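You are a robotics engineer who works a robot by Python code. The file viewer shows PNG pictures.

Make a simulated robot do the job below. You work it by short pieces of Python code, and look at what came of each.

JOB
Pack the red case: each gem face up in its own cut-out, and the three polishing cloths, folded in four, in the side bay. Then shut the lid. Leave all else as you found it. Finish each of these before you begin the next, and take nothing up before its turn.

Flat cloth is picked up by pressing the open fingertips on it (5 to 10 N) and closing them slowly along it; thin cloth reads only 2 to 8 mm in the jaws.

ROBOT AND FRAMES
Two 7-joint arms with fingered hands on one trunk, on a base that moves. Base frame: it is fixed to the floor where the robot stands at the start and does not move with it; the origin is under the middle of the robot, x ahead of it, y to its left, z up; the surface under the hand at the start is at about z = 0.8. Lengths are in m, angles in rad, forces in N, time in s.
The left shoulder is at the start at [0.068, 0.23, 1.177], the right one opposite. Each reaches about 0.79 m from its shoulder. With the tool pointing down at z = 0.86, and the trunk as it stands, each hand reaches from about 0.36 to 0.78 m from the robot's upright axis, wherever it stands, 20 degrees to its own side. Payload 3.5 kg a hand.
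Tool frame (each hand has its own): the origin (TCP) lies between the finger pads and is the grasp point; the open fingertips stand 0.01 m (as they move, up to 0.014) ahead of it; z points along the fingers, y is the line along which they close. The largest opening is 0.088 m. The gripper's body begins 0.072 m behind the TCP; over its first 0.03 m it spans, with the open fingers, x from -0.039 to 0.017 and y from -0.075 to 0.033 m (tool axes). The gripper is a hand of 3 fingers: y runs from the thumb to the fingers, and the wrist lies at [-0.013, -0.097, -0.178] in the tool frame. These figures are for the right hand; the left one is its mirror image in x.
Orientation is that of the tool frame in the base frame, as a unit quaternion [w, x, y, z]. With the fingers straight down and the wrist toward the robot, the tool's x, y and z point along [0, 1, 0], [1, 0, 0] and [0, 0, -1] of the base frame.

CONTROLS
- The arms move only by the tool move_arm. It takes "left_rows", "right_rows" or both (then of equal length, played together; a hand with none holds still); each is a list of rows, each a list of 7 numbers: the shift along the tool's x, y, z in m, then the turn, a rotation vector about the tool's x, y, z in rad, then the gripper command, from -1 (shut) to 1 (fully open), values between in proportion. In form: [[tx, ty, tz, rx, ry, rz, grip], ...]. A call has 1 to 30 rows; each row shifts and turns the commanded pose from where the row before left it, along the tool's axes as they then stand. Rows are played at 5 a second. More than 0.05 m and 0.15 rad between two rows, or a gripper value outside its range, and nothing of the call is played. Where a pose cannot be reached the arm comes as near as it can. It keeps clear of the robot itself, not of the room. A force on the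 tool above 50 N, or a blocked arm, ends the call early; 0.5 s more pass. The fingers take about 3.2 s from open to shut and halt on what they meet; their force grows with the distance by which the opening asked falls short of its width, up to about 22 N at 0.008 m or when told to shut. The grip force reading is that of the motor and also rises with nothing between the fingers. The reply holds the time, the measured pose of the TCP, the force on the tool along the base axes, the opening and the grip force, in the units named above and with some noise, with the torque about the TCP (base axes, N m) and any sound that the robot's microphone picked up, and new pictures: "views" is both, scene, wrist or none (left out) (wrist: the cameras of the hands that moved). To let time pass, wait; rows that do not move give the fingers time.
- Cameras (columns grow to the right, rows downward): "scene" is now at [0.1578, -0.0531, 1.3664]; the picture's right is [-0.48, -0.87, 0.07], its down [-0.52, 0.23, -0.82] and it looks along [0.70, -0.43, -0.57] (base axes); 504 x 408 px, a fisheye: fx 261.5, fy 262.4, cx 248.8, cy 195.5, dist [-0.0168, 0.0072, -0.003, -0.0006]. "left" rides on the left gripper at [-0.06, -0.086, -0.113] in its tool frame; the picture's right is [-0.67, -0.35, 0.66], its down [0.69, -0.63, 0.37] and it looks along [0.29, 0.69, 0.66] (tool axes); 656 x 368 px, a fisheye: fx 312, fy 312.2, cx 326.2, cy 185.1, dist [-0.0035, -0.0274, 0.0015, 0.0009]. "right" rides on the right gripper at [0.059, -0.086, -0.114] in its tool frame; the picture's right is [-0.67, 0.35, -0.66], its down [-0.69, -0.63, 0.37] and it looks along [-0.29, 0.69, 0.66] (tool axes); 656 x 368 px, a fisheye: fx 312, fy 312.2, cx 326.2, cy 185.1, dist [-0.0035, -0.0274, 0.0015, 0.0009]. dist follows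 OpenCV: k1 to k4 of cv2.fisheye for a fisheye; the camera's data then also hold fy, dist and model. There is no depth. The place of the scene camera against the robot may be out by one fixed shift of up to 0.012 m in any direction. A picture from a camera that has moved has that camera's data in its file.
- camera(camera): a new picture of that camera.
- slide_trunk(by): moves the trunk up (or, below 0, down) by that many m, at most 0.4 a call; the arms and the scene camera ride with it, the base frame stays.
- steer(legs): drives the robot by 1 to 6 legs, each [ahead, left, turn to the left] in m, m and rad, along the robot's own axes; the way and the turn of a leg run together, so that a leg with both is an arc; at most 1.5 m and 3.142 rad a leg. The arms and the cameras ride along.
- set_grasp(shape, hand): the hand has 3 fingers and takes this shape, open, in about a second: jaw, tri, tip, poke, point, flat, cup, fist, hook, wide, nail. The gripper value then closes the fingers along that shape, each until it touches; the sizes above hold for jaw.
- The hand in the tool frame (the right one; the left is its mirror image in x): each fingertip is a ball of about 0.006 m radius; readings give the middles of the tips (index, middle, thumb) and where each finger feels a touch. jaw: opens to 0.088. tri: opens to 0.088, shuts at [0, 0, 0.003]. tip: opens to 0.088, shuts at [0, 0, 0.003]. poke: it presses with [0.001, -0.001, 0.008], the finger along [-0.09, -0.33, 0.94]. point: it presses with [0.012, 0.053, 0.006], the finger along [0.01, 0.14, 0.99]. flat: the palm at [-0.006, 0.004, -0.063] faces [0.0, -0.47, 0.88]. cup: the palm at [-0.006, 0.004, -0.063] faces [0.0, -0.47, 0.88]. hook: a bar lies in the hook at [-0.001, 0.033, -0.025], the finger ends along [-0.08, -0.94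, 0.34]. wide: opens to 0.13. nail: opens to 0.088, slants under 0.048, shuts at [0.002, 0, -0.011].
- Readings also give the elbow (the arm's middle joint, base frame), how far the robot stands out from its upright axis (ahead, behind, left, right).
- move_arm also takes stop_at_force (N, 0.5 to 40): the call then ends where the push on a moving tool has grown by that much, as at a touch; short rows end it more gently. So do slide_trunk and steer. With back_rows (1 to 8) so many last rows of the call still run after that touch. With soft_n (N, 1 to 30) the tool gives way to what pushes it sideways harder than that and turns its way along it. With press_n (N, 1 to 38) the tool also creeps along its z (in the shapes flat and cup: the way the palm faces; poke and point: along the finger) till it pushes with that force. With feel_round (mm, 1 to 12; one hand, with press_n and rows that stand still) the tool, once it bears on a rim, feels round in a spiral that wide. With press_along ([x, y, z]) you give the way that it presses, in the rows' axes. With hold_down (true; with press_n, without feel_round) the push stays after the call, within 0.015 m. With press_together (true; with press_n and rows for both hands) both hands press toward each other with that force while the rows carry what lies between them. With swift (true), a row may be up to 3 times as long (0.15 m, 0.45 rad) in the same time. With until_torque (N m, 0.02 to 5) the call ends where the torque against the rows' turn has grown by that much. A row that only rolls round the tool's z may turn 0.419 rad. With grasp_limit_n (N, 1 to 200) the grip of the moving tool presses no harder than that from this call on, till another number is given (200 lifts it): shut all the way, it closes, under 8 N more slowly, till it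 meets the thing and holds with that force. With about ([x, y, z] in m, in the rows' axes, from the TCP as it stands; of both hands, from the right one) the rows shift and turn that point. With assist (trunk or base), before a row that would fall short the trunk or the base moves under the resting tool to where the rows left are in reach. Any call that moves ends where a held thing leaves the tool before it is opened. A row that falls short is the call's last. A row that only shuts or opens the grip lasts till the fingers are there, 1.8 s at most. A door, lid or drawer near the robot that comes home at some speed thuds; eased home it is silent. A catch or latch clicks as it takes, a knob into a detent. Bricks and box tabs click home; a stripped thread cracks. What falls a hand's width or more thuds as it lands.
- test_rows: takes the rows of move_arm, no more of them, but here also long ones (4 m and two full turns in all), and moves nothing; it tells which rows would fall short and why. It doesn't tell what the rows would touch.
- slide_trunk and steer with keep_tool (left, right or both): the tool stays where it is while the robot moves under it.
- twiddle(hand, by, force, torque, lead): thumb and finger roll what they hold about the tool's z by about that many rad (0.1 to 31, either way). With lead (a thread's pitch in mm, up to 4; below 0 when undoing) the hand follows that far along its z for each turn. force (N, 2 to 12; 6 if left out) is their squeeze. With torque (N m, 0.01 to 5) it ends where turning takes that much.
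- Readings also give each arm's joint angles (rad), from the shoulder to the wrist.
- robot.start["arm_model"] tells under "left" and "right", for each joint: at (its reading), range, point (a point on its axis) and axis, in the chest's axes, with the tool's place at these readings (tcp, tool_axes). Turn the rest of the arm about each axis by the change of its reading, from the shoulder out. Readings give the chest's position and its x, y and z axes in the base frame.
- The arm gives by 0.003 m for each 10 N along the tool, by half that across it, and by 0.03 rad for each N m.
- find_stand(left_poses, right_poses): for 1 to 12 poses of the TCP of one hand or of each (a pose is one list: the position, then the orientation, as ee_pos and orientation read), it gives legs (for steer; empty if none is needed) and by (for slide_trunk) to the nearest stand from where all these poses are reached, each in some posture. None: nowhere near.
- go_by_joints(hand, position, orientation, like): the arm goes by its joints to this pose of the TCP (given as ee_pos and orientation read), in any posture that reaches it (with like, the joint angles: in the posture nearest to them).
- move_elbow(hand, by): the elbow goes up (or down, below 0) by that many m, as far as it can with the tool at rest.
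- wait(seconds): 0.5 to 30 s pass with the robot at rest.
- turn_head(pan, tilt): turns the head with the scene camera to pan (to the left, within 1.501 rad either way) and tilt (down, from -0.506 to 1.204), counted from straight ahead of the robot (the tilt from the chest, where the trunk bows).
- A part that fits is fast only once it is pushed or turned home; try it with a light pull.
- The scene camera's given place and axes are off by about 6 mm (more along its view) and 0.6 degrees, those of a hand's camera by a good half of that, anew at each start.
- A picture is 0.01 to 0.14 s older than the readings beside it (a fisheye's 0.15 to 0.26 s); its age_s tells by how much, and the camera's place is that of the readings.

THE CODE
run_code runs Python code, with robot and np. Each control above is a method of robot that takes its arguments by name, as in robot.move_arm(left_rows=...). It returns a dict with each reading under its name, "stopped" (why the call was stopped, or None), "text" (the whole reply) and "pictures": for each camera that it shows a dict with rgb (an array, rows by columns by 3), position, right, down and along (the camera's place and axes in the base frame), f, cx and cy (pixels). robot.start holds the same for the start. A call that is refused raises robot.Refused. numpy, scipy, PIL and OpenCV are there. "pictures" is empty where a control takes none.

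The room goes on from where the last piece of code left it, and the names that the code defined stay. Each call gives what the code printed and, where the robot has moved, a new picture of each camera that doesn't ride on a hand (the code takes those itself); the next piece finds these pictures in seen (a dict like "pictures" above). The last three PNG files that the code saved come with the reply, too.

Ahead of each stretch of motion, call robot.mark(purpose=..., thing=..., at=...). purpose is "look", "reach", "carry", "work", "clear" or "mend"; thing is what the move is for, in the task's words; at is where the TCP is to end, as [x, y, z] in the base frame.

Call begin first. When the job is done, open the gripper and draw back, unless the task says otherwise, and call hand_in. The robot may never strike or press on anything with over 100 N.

Request:
begin()

```text
The code runs in /workdir/runs/start0.
time_s: 0.0
left_ee_pos: [0.4672, -0.0155, 1.2594]
left_orientation: [-0.001, 0.707, 0.707, -0.001]
left_force: [0.0, 0.0, 0.0]
left_ft_torque: [0.0, 0.0, 0.0]
left_grip_width: 0.0876
left_gripper_force: 0.0
left_shape: jaw
left_fingertips: [[-0.0054, 0.05, 0.0022], [0.0094, 0.0503, 0.0031], [0.0001, -0.0494, 0.0015]]
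left_joint angles: [2.468, 0.757, -1.52, 1.55, 2.299, -1.777, 1.866]
left_elbow: [0.276, 0.267, 1.394]
right_ee_pos: [0.3067, -0.4305, 1.1885]
right_orientation: [0.001, 0.708, 0.706, 0.001]
right_force: [0.0, 0.0, 0.0]
right_ft_torque: [0.0, 0.0, 0.0]
right_grip_width: 0.0876
right_gripper_force: 0.0
right_shape: jaw
right_fingertips: [[0.0051, 0.0492, 0.0016], [-0.0096, 0.0495, 0.0028], [0.0004, -0.0496, 0.0008]]
right_joint angles: [-0.6, 1.538, 1.508, 2.112, 2.433, -1.993, 1.1]
right_elbow: [0.006, -0.538, 1.185]
trunk travel left (down, up): [-0.226, 0.228]
robot x, y, heading: [-0.0016, -0.0034, 0.001]
stands out: [0.53, 0.23, 0.33, 0.61]
chest position: [0.0129, -0.0009, 1.1521]
chest axes: [[0.9903, 0.0001, -0.1392], [0.0, 1.0, 0.0008], [0.1392, -0.0008, 0.9903]]
head pan, tilt: [-0.508, 0.482]
at 0 s; pictures: scene
```

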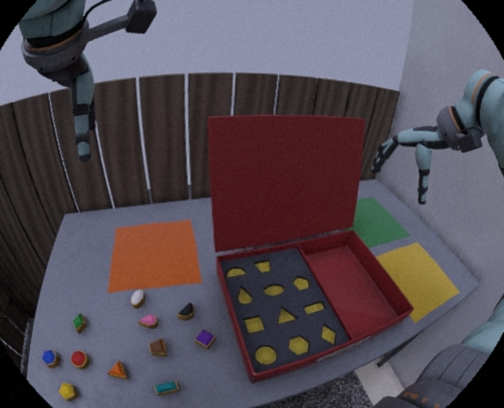

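```python
import cv2, json
from PIL import Image
print(robot.start.keys())
for k,v in robot.start['pictures'].items():
    print(k, {a:(b if a!='rgb' else b.shape) for a,b in v.items()})
def save(rgb,name,s=3,crop=None):
    im=rgb
    if crop: im=im[crop[1]:crop[3],crop[0]:crop[2]]
    im=cv2.resize(im,None,fx=s,fy=s,interpolation=cv2.INTER_CUBIC)
    Image.fromarray(im).save(name)
r=robot.camera(camera='scene'); P0=r['pictures']['scene']; save(P0['rgb'],'scene.png',3)
r=robot.camera(camera='left'); PL=r['pictures']['left']; save(PL['rgb'],'left.png',2)
r=robot.camera(camera='right'); PR=r['pictures']['right']; save(PR['rgb'],'right.png',2)
print(r['text'])
print(robot.start['arm_model'])
print([m for m in dir(robot) if not m.startswith('_')])
```

```text
dict_keys(['stopped', 'text', 'time_s', 'left_ee_pos', 'left_orientation', 'left_force', 'left_ft_torque', 'left_grip_width', 'left_gripper_force', 'left_shape', 'left_fingertips', 'left_joint angles', 'left_elbow', 'right_ee_pos', 'right_orientation', 'right_force', 'right_ft_torque', 'right_grip_width', 'right_gripper_force', 'right_shape', 'right_fingertips', 'right_joint angles', 'right_elbow', 'trunk travel left (down, up)', 'robot x, y, heading', 'stands out', 'chest position', 'chest axes', 'head pan, tilt', 'pictures', 'arm_model'])
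scene {'position': array([ 0.1578, -0.0531,  1.3664]), 'right': array([-0.4809, -0.8742,  0.0669]), 'down': array([-0.5242,  0.2255, -0.8212]), 'along': array([ 0.7028, -0.43  , -0.5667]), 'f': 261.5, 'cx': 248.8, 'cy': 195.5, 'fy': 262.4, 'dist': array([-0.0168,  0.0072, -0.003 , -0.0006]), 'model': 'fisheye', 'age_s': 0.227, 'rgb': (408, 504, 3)}
right {'position': array([ 0.2212, -0.3716,  1.3021]), 'right': array([ 0.3455, -0.6695,  0.6576]), 'down': array([-0.6298, -0.6848, -0.3664]), 'along': array([ 0.6958, -0.2876, -0.6583]), 'f': 312.0, 'cx': 326.2, 'cy': 185.1, 'fy': 312.2, 'dist': array([-0.0035, -0.0274,  0.0015,  0.0009]), 'model': 'fisheye', 'age_s': 0.219, 'rgb': (368, 656, 3)}
left {'position': array([ 0.3809, -0.075 ,  1.3724]), 'right': array([-0.3491, -0.6701, -0.6551]), 'down': array([-0.6299,  0.6854, -0.3654]), 'along': array([ 0.6938,  0.2852, -0.6613]), 'f': 312.0, 'cx': 326.2, 'cy': 185.1, 'fy': 312.2, 'dist': array([-0.0035, -0.0274,  0.0015,  0.0009]), 'model': 'fisheye', 'age_s': 0.198, 'rgb': (368, 656, 3)}
taken
{'left': {'at': [2.46807, 0.75712, -1.52088, 1.5502, 2.29808, -1.77727, 1.86576], 'range': [[-1.15192, 2.96706], [-0.40143, 2.56563], [-2.56563, 2.56563], [0.03491, 2.51327], [-2.86234, 2.86234], [-2.86234, 2.86234], [-3.00197, 3.00197]], 'point': [[0.0391, 0.1739, -0.0017], [0.0515, 0.2308, 0.0321], [0.102, 0.2503, 0.1045], [0.2266, 0.2676, 0.276], [0.2652, 0.1864, 0.3093], [0.3133, -0.0007, 0.331], [0.3522, -0.0008, 0.2921]], 'axis': [[0.0002, -0.9556, -0.2948], [-0.7823, -0.1838, 0.5952], [-0.5589, -0.2149, -0.8009], [0.795, 0.1357, -0.5912], [-0.2472, 0.9625, -0.1115], [-0.9397, 0.2514, -0.2321], [-0.7069, 0.0006, 0.7074]], 'slides': [False, False, False, False, False, False, False], 'tcp': [0.4339, -0.0136, 0.1684], 'tool_axes':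 [[-0.0001, 1.0, -0.0009], [0.9903, 0.0002, 0.1388], [0.1388, -0.0009, -0.9903]]}, 'right': {'at': [-0.60109, 1.53694, 1.50727, 2.11167, 2.43247, -1.99282, 1.09938], 'range': [[-1.15192, 2.96706], [-0.40143, 2.56563], [-2.56563, 2.56563], [0.03491, 2.51327], [-2.86234, 2.86234], [-2.86234, 2.86234], [-3.00197, 3.00197]], 'point': [[0.0391, -0.1721, -0.0015], [0.0278, -0.2385, 0.0019], [0.0111, -0.3272, 0.0039], [-0.0111, -0.537, 0.0317], [0.0476, -0.5237, 0.1064], [0.1636, -0.4407, 0.2385], [0.2026, -0.4409, 0.1998]], 'axis': [[-0.0004, -0.9551, 0.2963], [-0.8253, 0.1676, 0.5393], [-0.1854, -0.9824, 0.0217], [-0.7898, 0.1621, 0.5916], [0.5967, 0.4265, 0.6797], [0.8976, -0.395, 0.1956], [0.7095, -0.003, -0.7047]], 'slides': [False, False, False, False, False, False, False], 'tcp': [0.2848, -0.4287, 0.0763], 'tool_axes': [[0.0024, 1.0, -0.0018], [0.9898, -0.0021, 0.1425], [0.1425, -0.0022, -0.9898]]}}
['Refused', 'start']
at 0 s; pictures: scene.png, left.png, right.png
```

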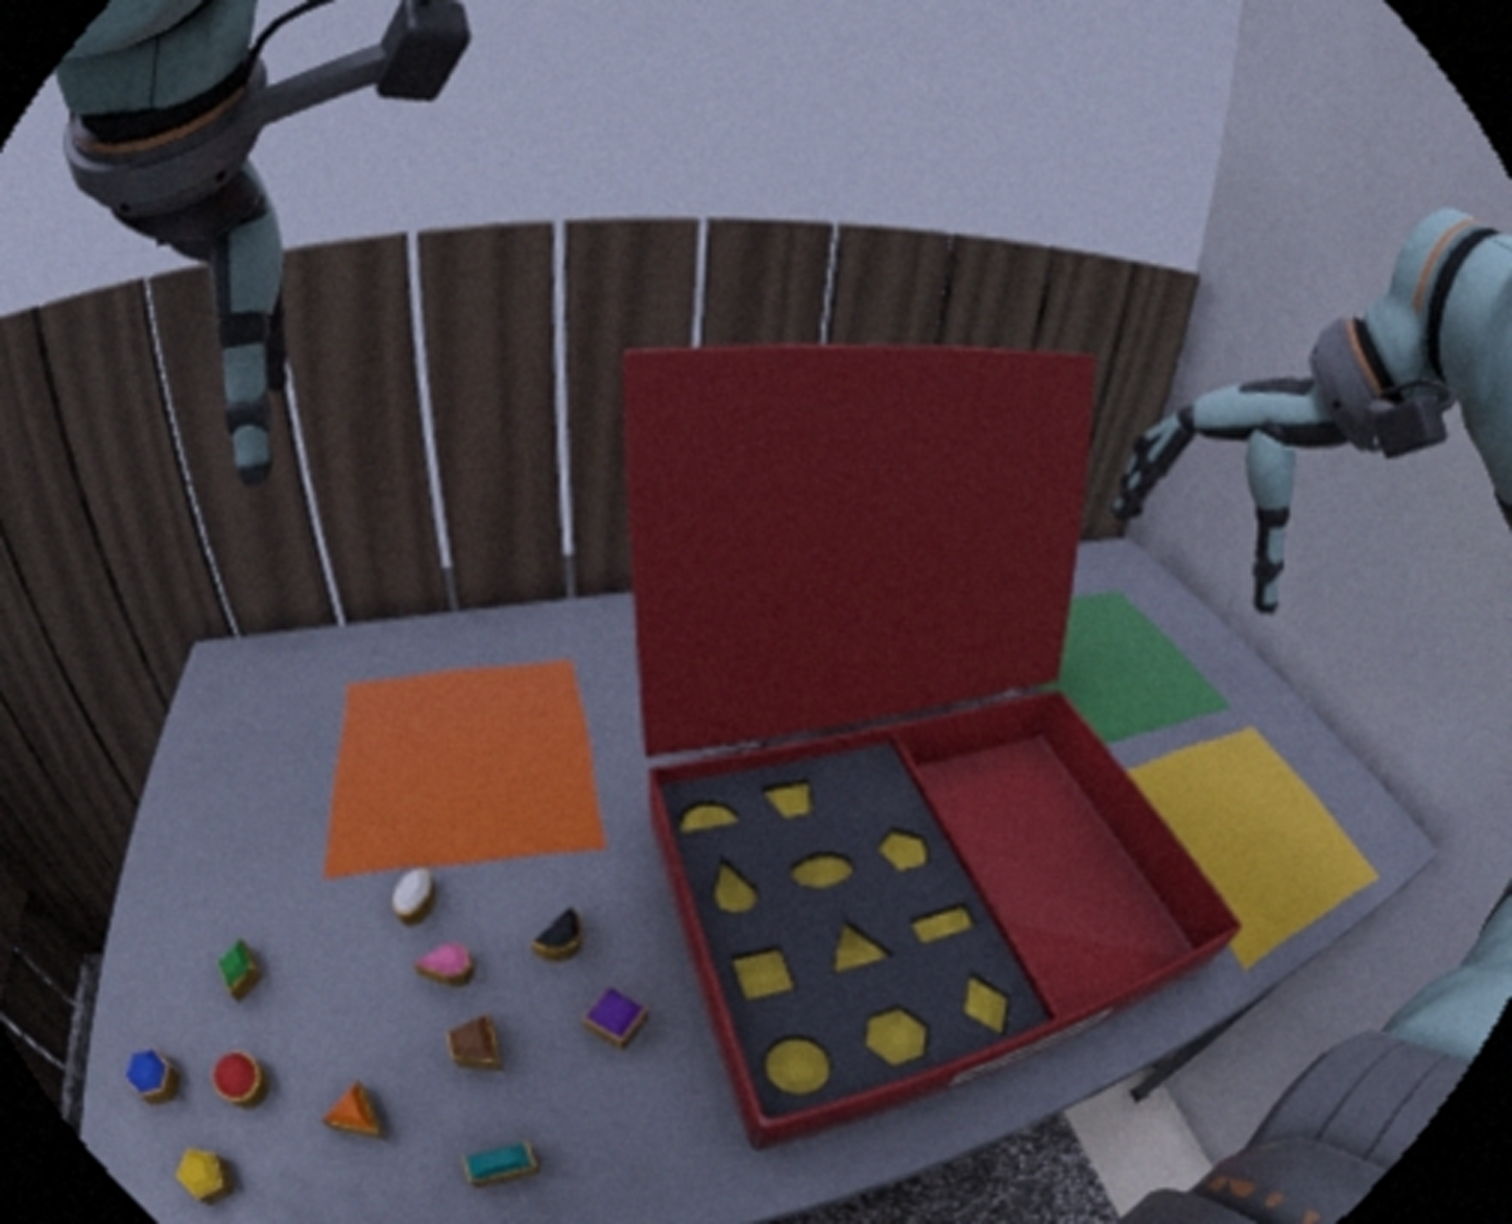

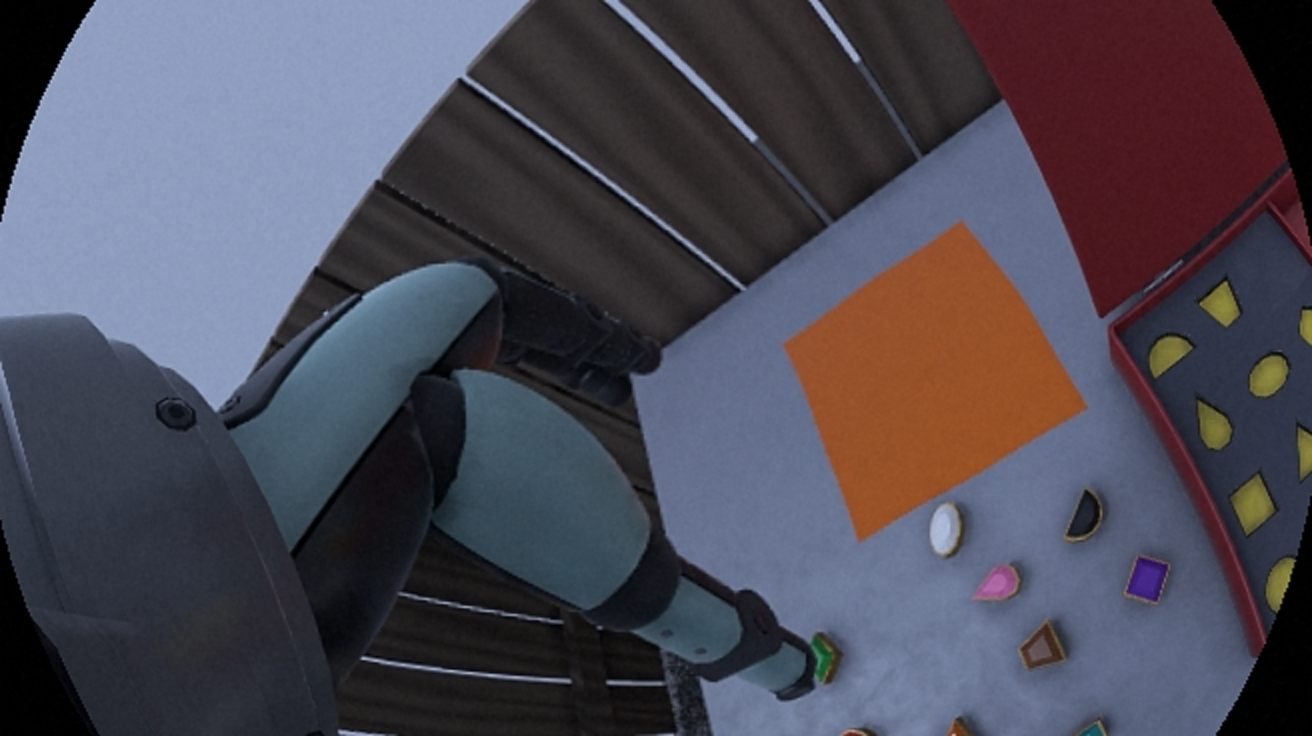

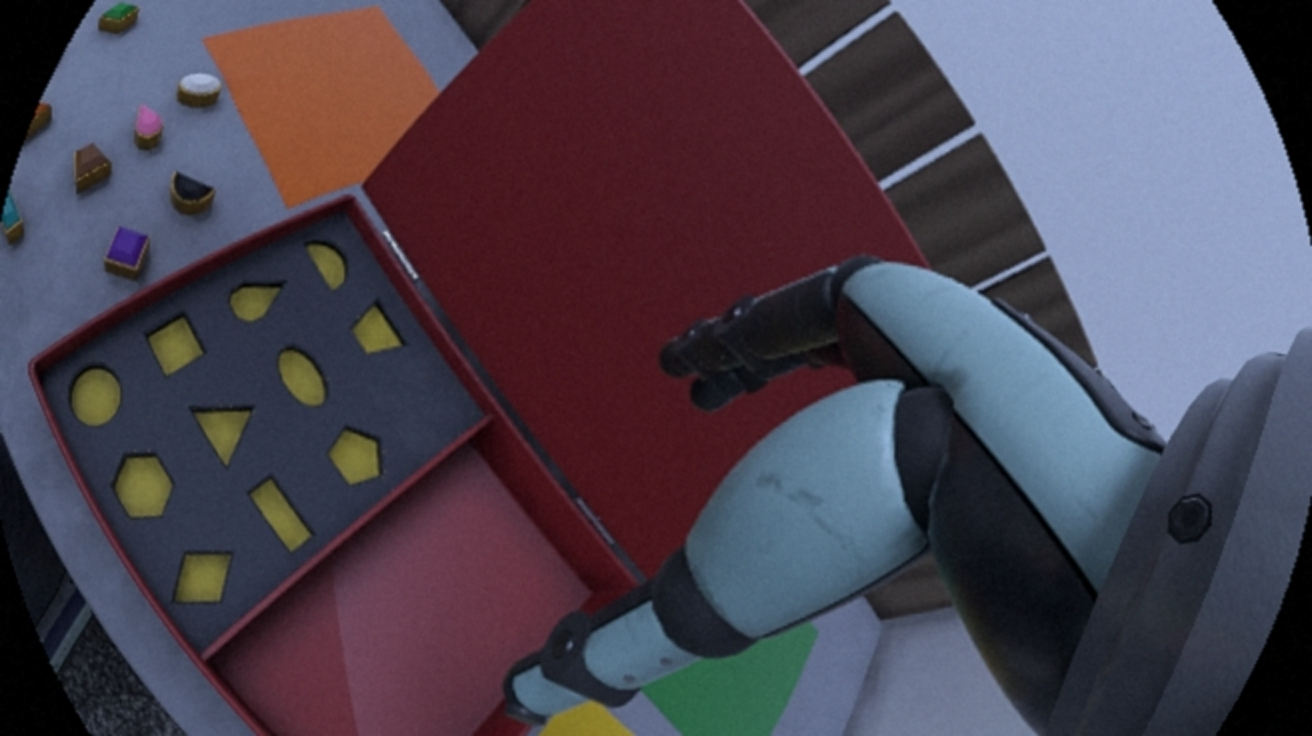

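```python
from scipy.spatial.transform import Rotation as Rot
from scipy.optimize import least_squares
def proj(P,X):
    X=np.asarray(X,float); d=X-P['position']
    x=d@P['right']; y=d@P['down']; z=d@P['along']
    r=np.hypot(x,y); th=np.arctan2(r,z); k=P['dist']
    td=th*(1+k[0]*th**2+k[1]*th**4+k[2]*th**6+k[3]*th**8)
    s=td/np.maximum(r,1e-12)
    return np.stack([P['cx']+P['f']*x*s,P['cy']+P['fy']*y*s],-1)
def ray(P,uv):
    uv=np.asarray(uv,float)
    a=(uv[...,0]-P['cx'])/P['f']; b=(uv[...,1]-P['cy'])/P['fy']
    td=np.hypot(a,b); th=td.copy(); k=P['dist']
    for i in range(12):
        th=th-(th*(1+k[0]*th**2+k[1]*th**4+k[2]*th**6+k[3]*th**8)-td)/(1+3*k[0]*th**2+5*k[1]*th**4+7*k[2]*th**6+9*k[3]*th**8)
    s=np.sin(th)/np.maximum(td,1e-12)
    return (a*s)[...,None]*P['right']+(b*s)[...,None]*P['down']+np.cos(th)[...,None]*P['along']
def onz(P,uv,z):
    d=ray(P,uv); t=(z-P['position'][2])/d[...,2]
    return P['position']+d*t[...,None]
def tri(obs):
    A=np.zeros((3,3));b=np.zeros(3)
    for P,uv in obs:
        d=ray(P,uv);M=np.eye(3)-np.outer(d,d);A+=M;b+=M@P['position']
    X=np.linalg.solve(A,b)
    return X,[np.round(proj(P,X)-uv,1) for P,uv in obs]
def shot(cam,n=8):
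    acc=[];Ps=[]
    for i in range(n):
        P=robot.camera(camera=cam)['pictures'][cam]; acc.append(P['rgb'].astype(np.float32));Ps.append(P)
    P=dict(P);P['rgbf']=np.mean(acc,0);P['rgb']=np.clip(P['rgbf']+.5,0,255).astype(np.uint8)
    for k in('position','right','down','along'):P[k]=np.mean([q[k] for q in Ps],0)
    M=np.stack([P['right'],P['down'],P['along']],1);U,S,Vt=np.linalg.svd(M);M=U@Vt
    P['right'],P['down'],P['along']=M.T
    return P
def ortho(P,z,x0,x1,y0,y1,res=0.0005,grid=None,gain=1.0):
    # rows: x from x1 down to x0 ; cols: y from y1 to y0
    xs=np.arange(x1,x0,-res);ys=np.arange(y1,y0,-res)
    X=np.stack(list(np.meshgrid(xs,ys,indexing='ij'))+[np.full((len(xs),len(ys)),z)],-1)
    uv=proj(P,X).astype(np.float32)
    src=P.get('rgbf',P['rgb']).astype(np.float32)
    im=cv2.remap(src,uv[...,0],uv[...,1],cv2.INTER_CUBIC)
    im=np.clip(im*gain,0,255).astype(np.uint8)
    if grid:
        o=im.copy()
        for x in np.arange(np.ceil(x0/grid)*grid,x1,grid):
            r=int(round((x1-x)/res));cv2.line(o,(0,r),(im.shape[1],r),(255,255,255),1)
        for y in np.arange(np.ceil(y0/grid)*grid,y1,grid):
            c=int(round((y1-y)/res));cv2.line(o,(c,0),(c,im.shape[0]),(255,255,255),1)
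        im=cv2.addWeighted(im,.75,o,.25,0)
        for x in np.arange(np.ceil(x0/grid)*grid,x1,grid):
            cv2.putText(im,'%.2f'%x,(0,int((x1-x)/res)-2),0,.4,(255,255,0),1)
        for y in np.arange(np.ceil(y0/grid)*grid,y1,grid):
            cv2.putText(im,'%.2f'%y,(int((y1-y)/res)+2,12),0,.4,(255,255,0),1)
    return im
def png(im,name): Image.fromarray(im).save(name)
S0=shot('scene',12);L0=shot('left',12);R0=shot('right',12)
print(robot.camera(camera='left')['text'])
png(ortho(S0,0.8,0.1,1.0,-1.0,0.45,0.001,0.05,1.4),'a.png')
png(ortho(L0,0.8,0.1,1.0,-1.0,0.45,0.001,0.05,1.4),'b.png')
png(ortho(R0,0.8,0.1,1.0,-1.0,0.45,0.001,0.05,1.4),'c.png')
```

```text
taken
at 0 s; pictures: a.png, b.png, c.png
```

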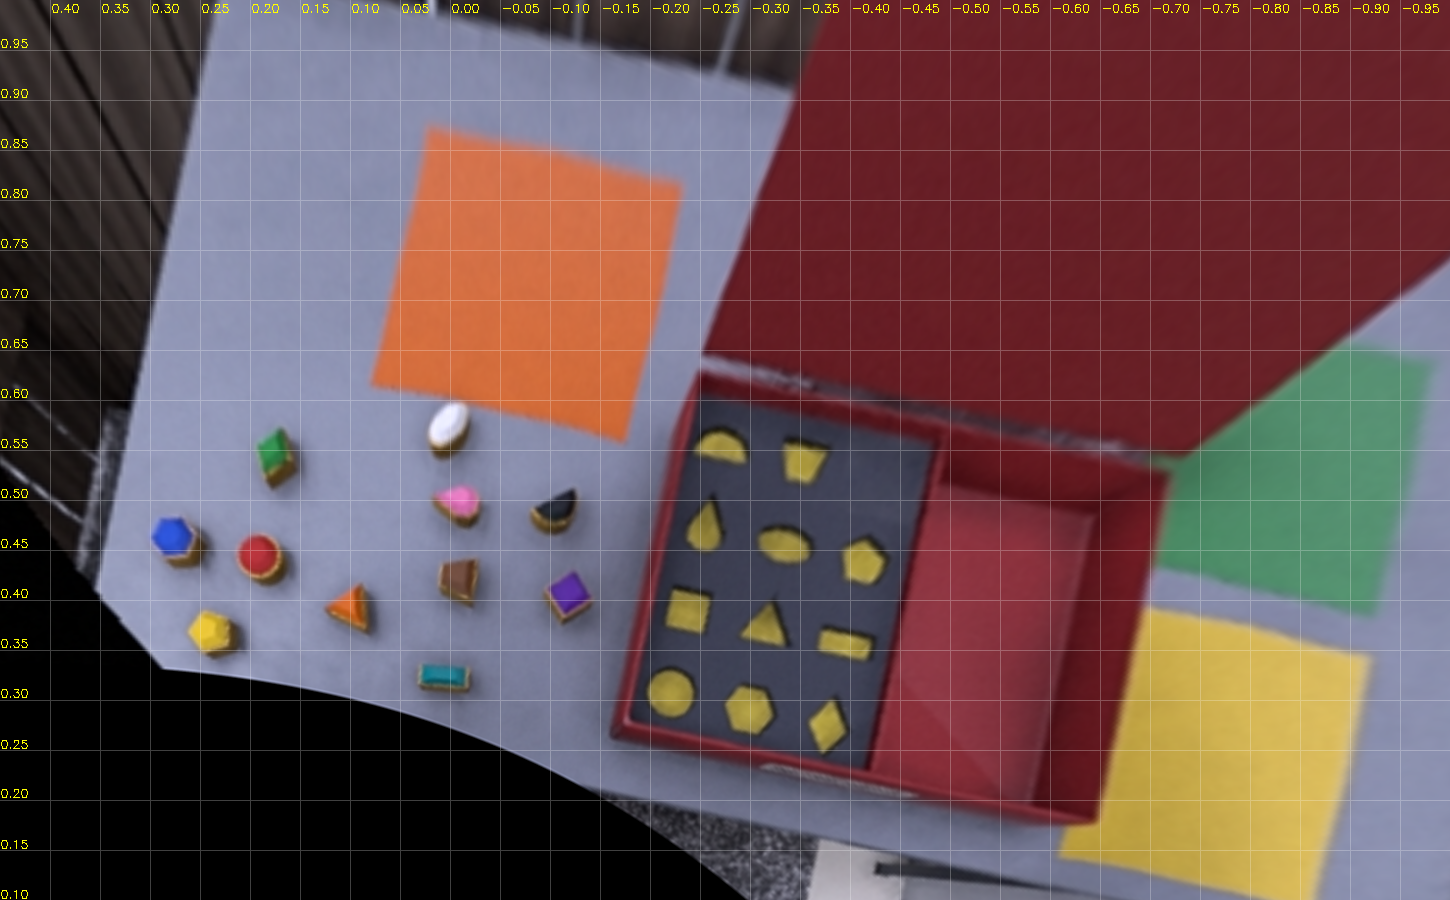

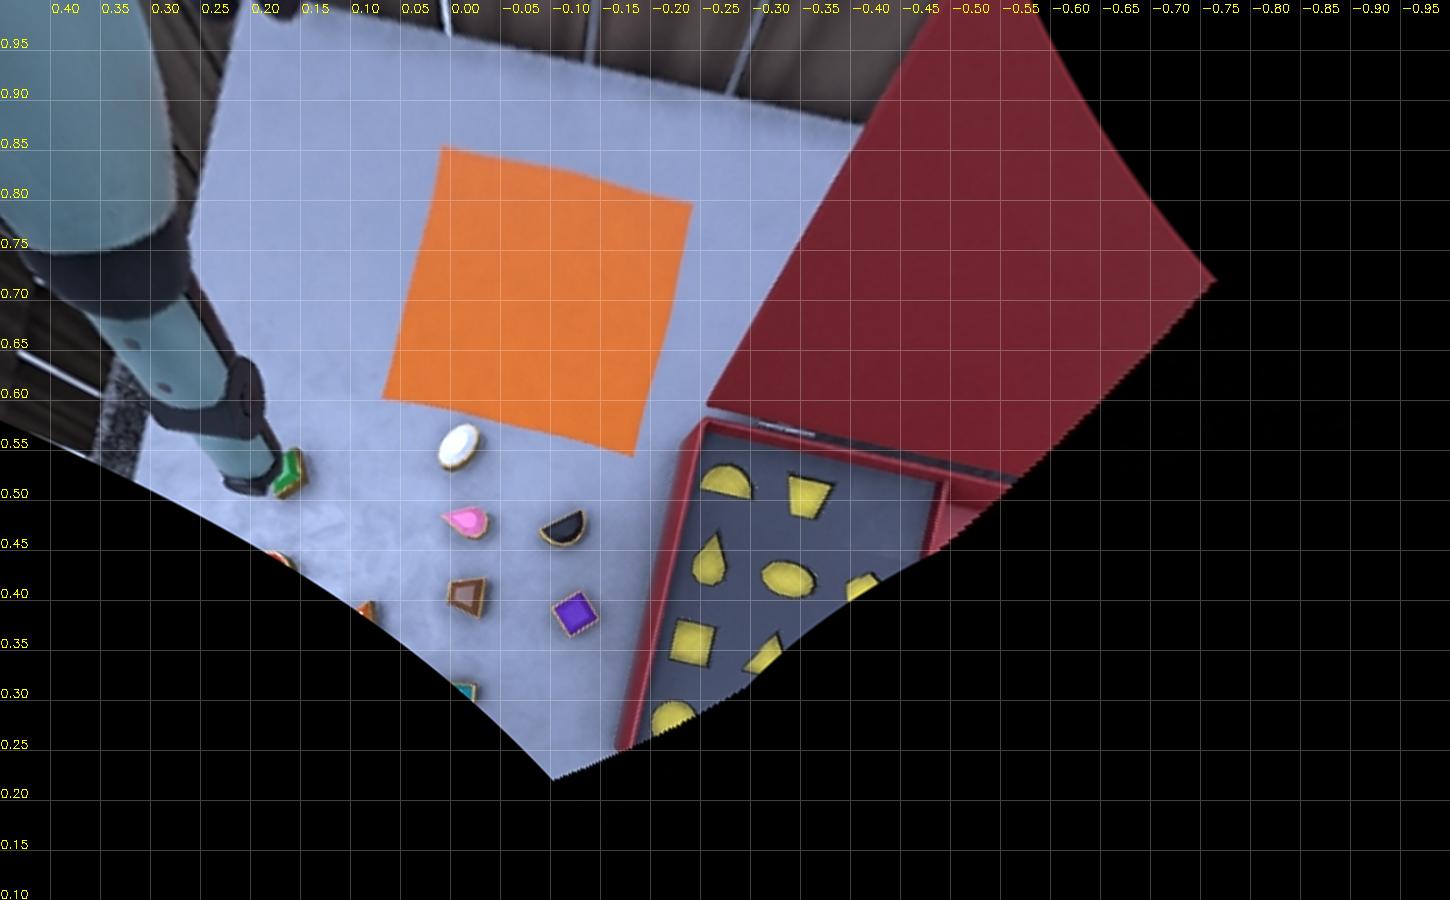

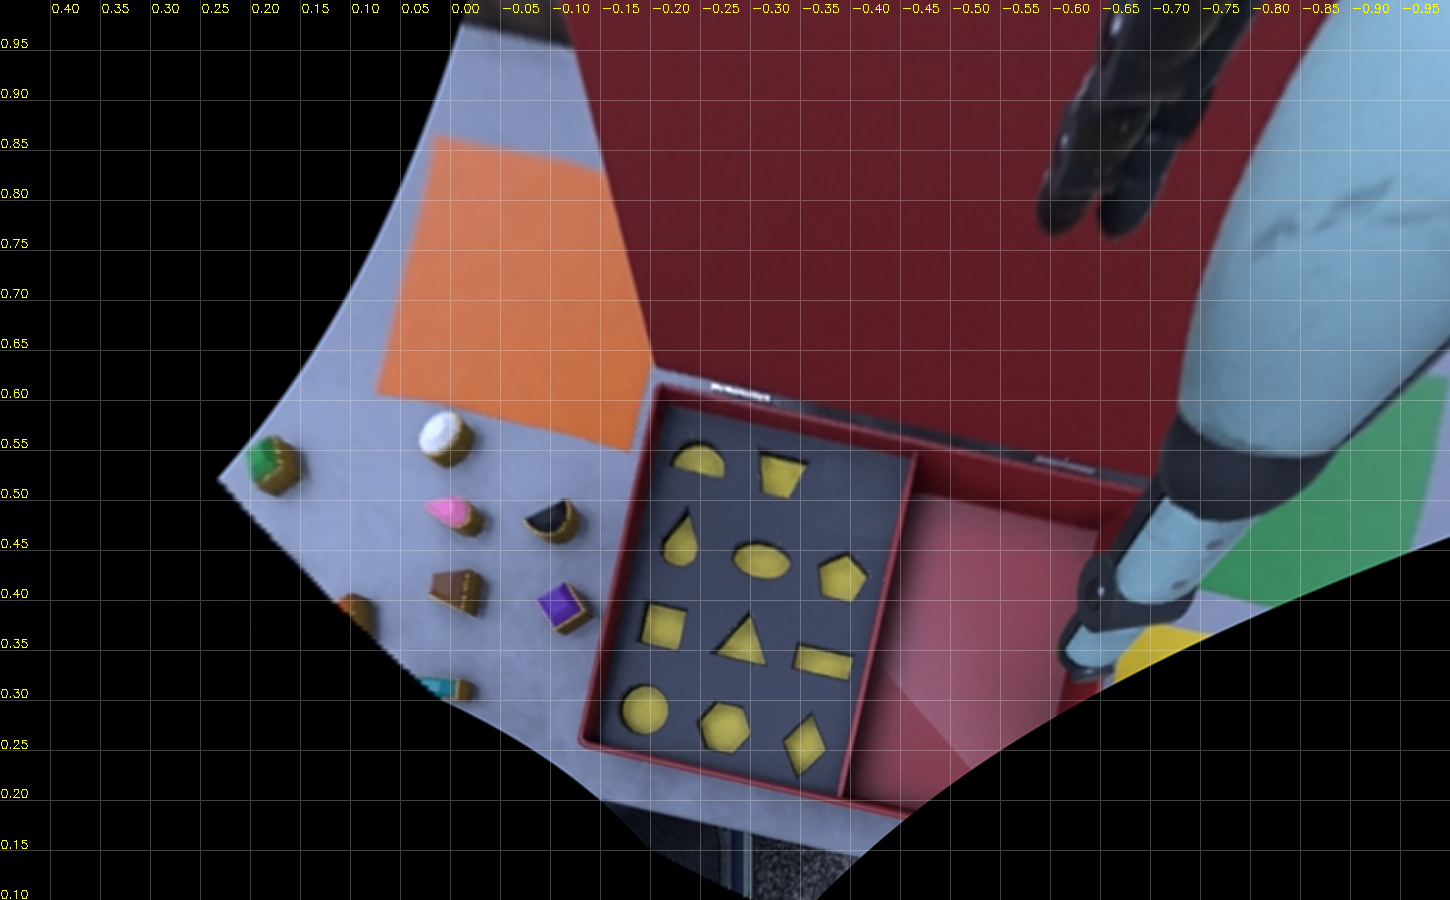

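```python
def crop(P,box,s=4,gain=1.5,ticks=20):
    src=P.get('rgbf',P['rgb']).astype(np.float32)
    x0,y0,x1,y1=box
    u,v=np.meshgrid(x0+np.arange((x1-x0)*s)/s,y0+np.arange((y1-y0)*s)/s)
    im=cv2.remap(src,u.astype(np.float32),v.astype(np.float32),cv2.INTER_CUBIC)
    im=np.clip(im*gain,0,255).astype(np.uint8)
    if ticks:
        for x in range(int(np.ceil(x0/ticks))*ticks,x1,ticks):
            cv2.line(im,((x-x0)*s,0),((x-x0)*s,8),(255,255,0),1);cv2.putText(im,str(x),((x-x0)*s+2,20),0,.4,(255,255,0),1)
        for y in range(int(np.ceil(y0/ticks))*ticks,y1,ticks):
            cv2.line(im,(0,(y-y0)*s),(8,(y-y0)*s),(255,255,0),1);cv2.putText(im,str(y),(10,(y-y0)*s+4),0,.4,(255,255,0),1)
    return im
png(crop(S0,(20,220,420,408),4),'a.png')
png(crop(L0,(380,90,656,368),5),'b.png')
png(crop(R0,(0,0,330,368),4),'c.png')
```

```text
at 0 s; pictures: a.png, b.png, c.png
```

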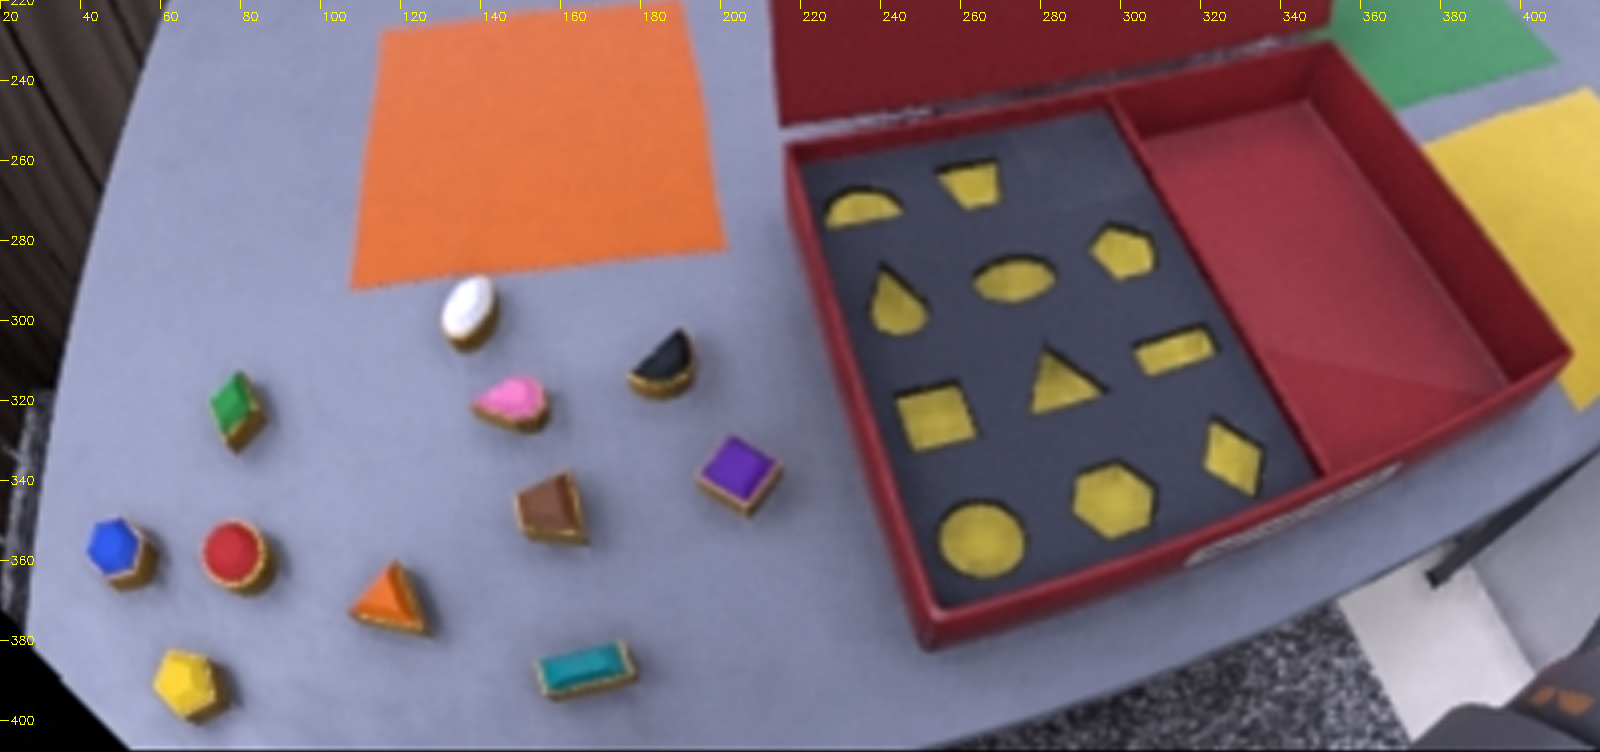

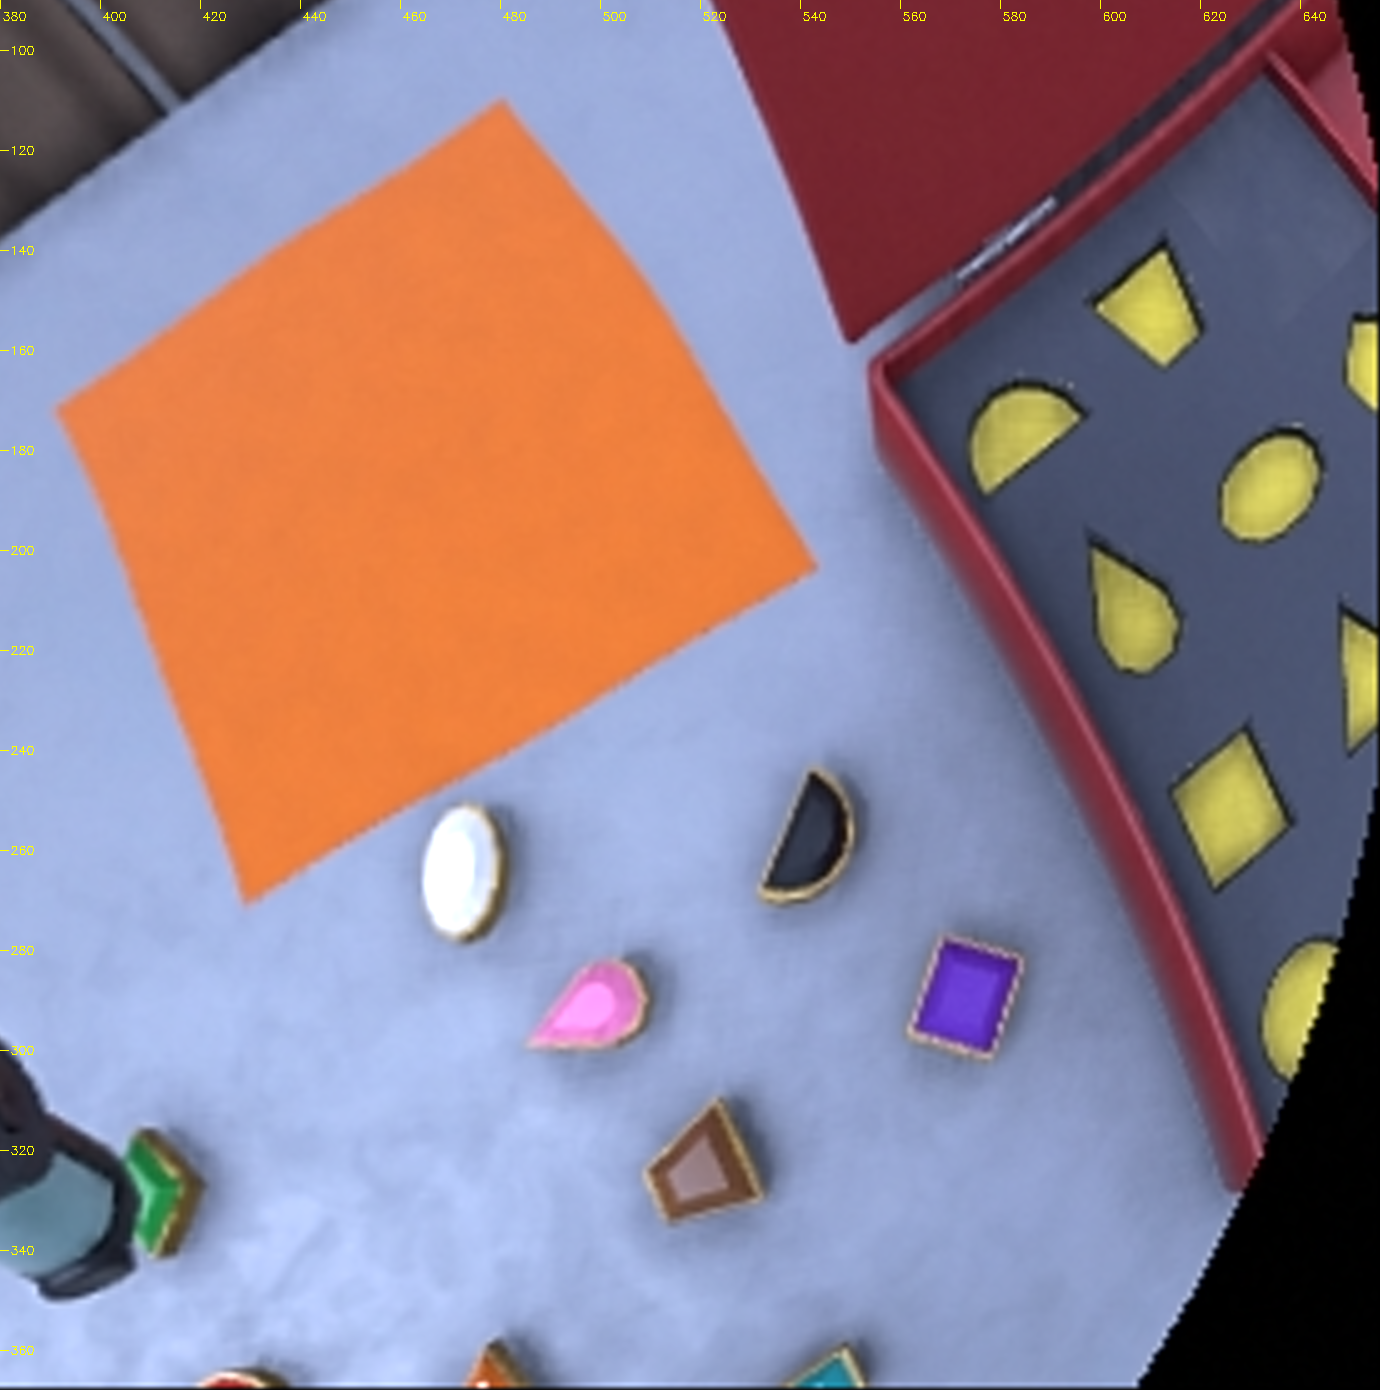

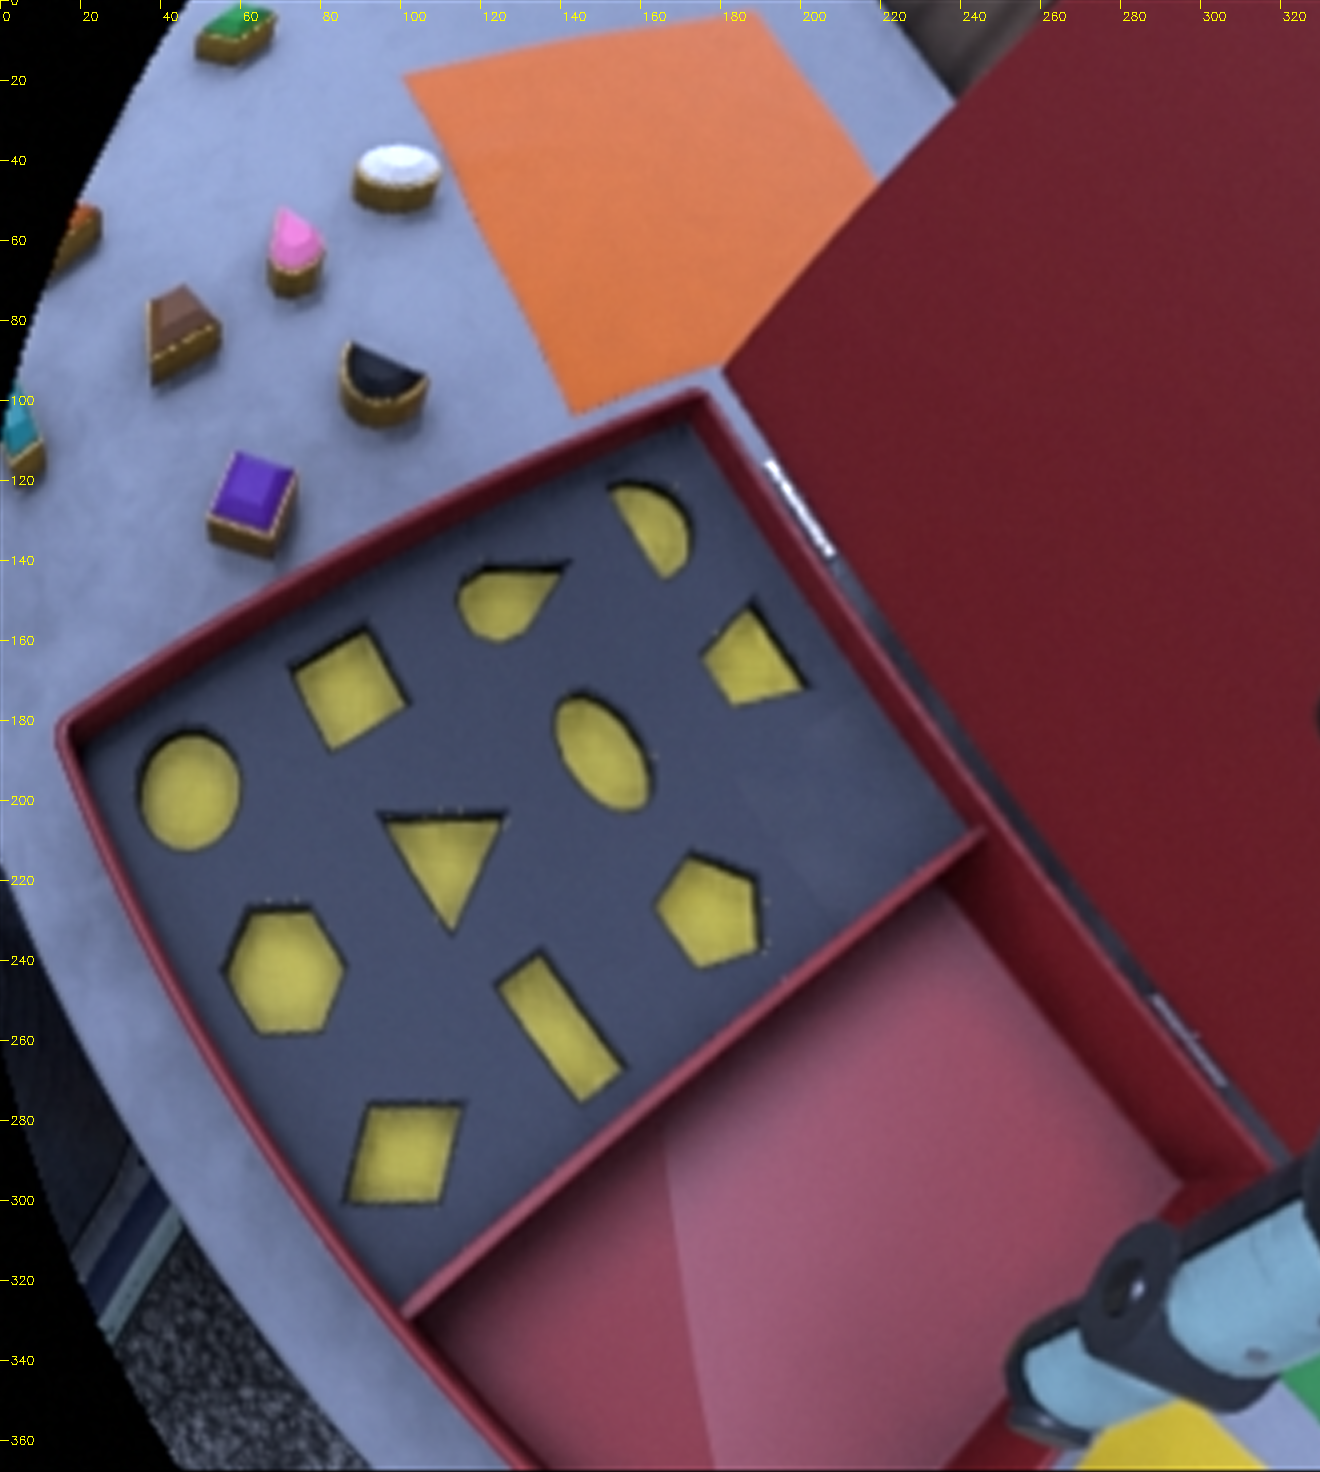

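```python
def cS(x,y):return (20+x/4,220+y/4)
def cL(x,y):return (380+x/5,90+y/5)
def cR(x,y):return (x/4,y/4)
pts={
'cloth nl':[(S0,cS(350,291)),(L0,cL(245,907)),(R0,cR(402,77))],
'cloth nr':[(S0,cS(727,249)),(L0,cL(819,568)),(R0,cR(572,416))],
'cloth fl':[(S0,cS(382,32)),(L0,cL(55,410))],
'rim fl':[(S0,cS(788,148)),(L0,cL(876,368)),(R0,cR(702,392))],
'rim nl':[(S0,cS(930,617)),(R0,cR(62,730))],
'lid bl':[(S0,cS(779,127)),(L0,cL(850,345)),(R0,cR(722,370))],
'div far':[(S0,cS(1110,98)),(L0,cL(1268,55)),(R0,cR(983,829))],
'div near':[(S0,cS(1326,472)),(R0,cR(408,1312))],
'bay fr floor':[(S0,cS(1307,100)),(R0,cR(1185,1183))],
'sq nl':[(S0,cS(912,452)),(L0,cL(1216,890)),(R0,cR(289,668))],
'sq nr':[(S0,cS(980,438)),(L0,cL(1295,822)),(R0,cR(332,752))],
'half nr':[(S0,cS(905,213)),(L0,cL(1090,413)),(R0,cR(666,580))],
'purple top near':[(S0,cS(748,503)),(L0,cL(992,1061)),(R0,cR(207,515))],
'purple top right':[(S0,cS(782,470)),(L0,cL(1025,957)),(R0,cR(276,537))],
'purple bot right':[(S0,cS(780,484)),(R0,cR(274,559))],
}
for k,o in pts.items():
    X,e=tri(o);print(k,np.round(X,4),e)
png(crop(S0,(190,90,504,340),4),'a.png')
```

```text
cloth nl [0.6034 0.072  0.8053] [array([2.6, 1.2]), array([-2.7, -0.3]), array([-0.4, -0.9])]
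cloth nr [ 0.545  -0.1785  0.8079] [array([3. , 1.5]), array([-2.6, -0.5]), array([-0.2, -2. ])]
cloth fl [0.8271 0.0107 0.8332] [array([ 2. , -0.2]), array([-2.4,  1.8])]
rim fl [ 0.5591 -0.2296  0.8724] [array([3.1, 0.9]), array([-3. , -0.3]), array([-0.8, -1.6])]
rim nl [ 0.2601 -0.1601  0.8623] [array([2. , 2.2]), array([ 1.9, -3.5])]
lid bl [ 0.57   -0.2282  0.8799] [array([3. , 1.4]), array([-3. , -1.1]), array([-0.9, -1.9])]
div far [ 0.51   -0.4491  0.8629] [array([3.1, 1.7]), array([-2.2, -1.8]), array([-1. , -3.1])]
div near [ 0.2157 -0.3857  0.8579] [array([2.8, 1.9]), array([ 1.7, -5.3])]
bay fr floor [ 0.4854 -0.6579  0.7837] [array([1.1, 1.5]), array([ 1.5, -2.7])]
sq nl [ 0.3481 -0.2034  0.8524] [array([3.4, 1.6]), array([-2. , -0.3]), array([ 0.3, -3. ])]
sq nr [ 0.3398 -0.2397  0.8514] [array([3.2, 1.3]), array([-1.8, -0.3]), array([ 0.1, -2.8])]
half nr [ 0.4941 -0.2802  0.8523] [array([3.5, 1.3]), array([-2.9, -0.9]), array([-0.8, -2.5])]
purple top near [ 0.366  -0.1156  0.8291] [array([2.9, 2. ]), array([-1.6, -0.8]), array([ 0.4, -2.8])]
purple top right [ 0.3843 -0.1433  0.8211] [array([2.7, 0.2]), array([-2.4,  0.1]), array([-0.7, -0.9])]
purple bot right [ 0.3902 -0.1382  0.7896] [array([0.5, 0.8]), array([ 0.7, -1.1])]
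at 0 s; pictures: a.png
```

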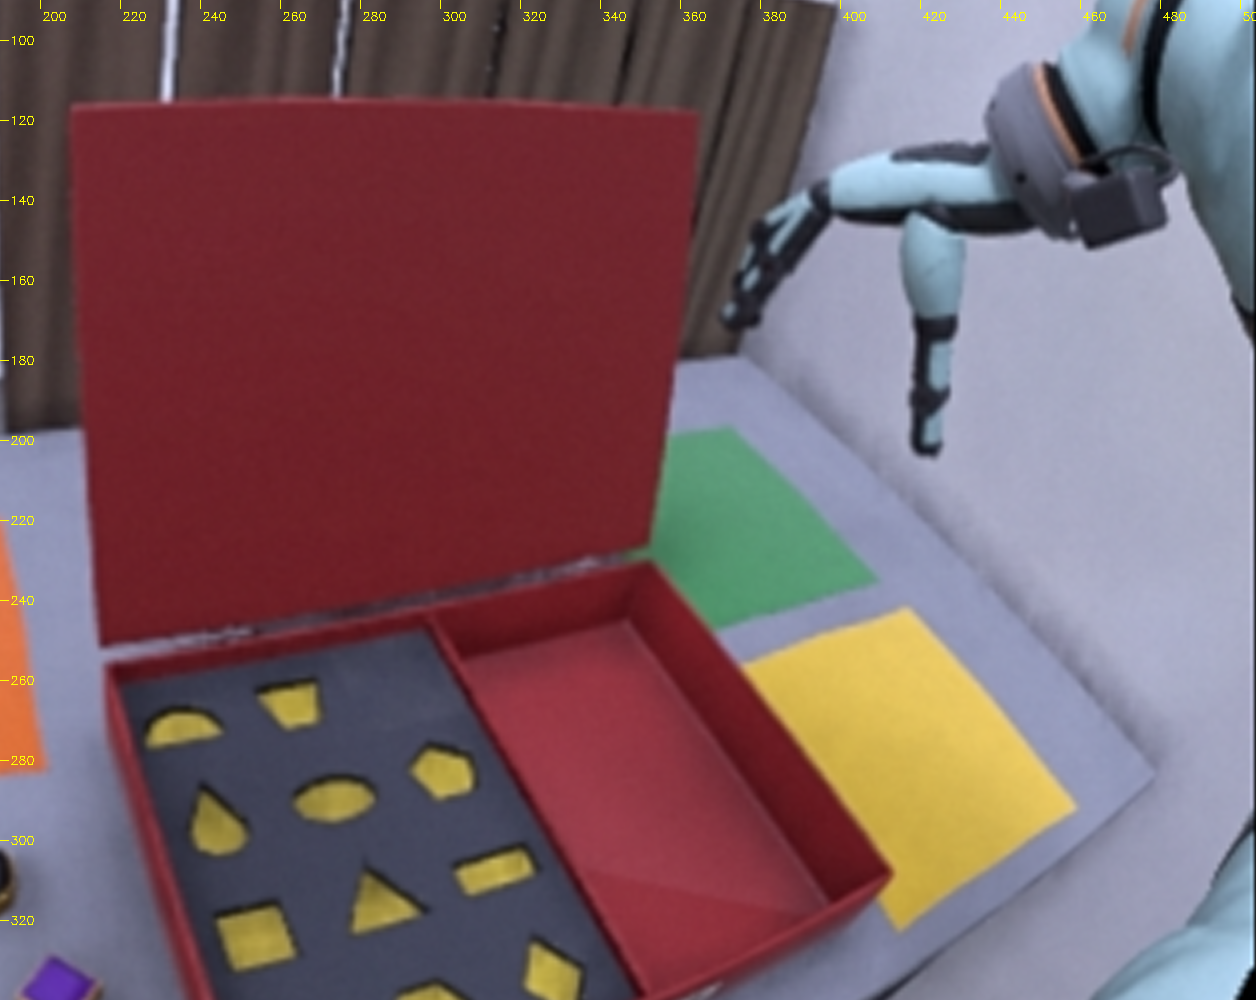

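```python
png(ortho(R0,0.85,0.2,0.56,-0.46,-0.15,0.00025,0.02,1.6),'a.png')
png(ortho(L0,0.817,0.28,0.6,-0.17,0.06,0.00025,0.02,1.4),'b.png')
png(ortho(S0,0.817,0.28,0.6,-0.17,0.33,0.0003,0.02,1.4),'c.png')
```

```text
at 0 s; pictures: a.png, b.png, c.png
```

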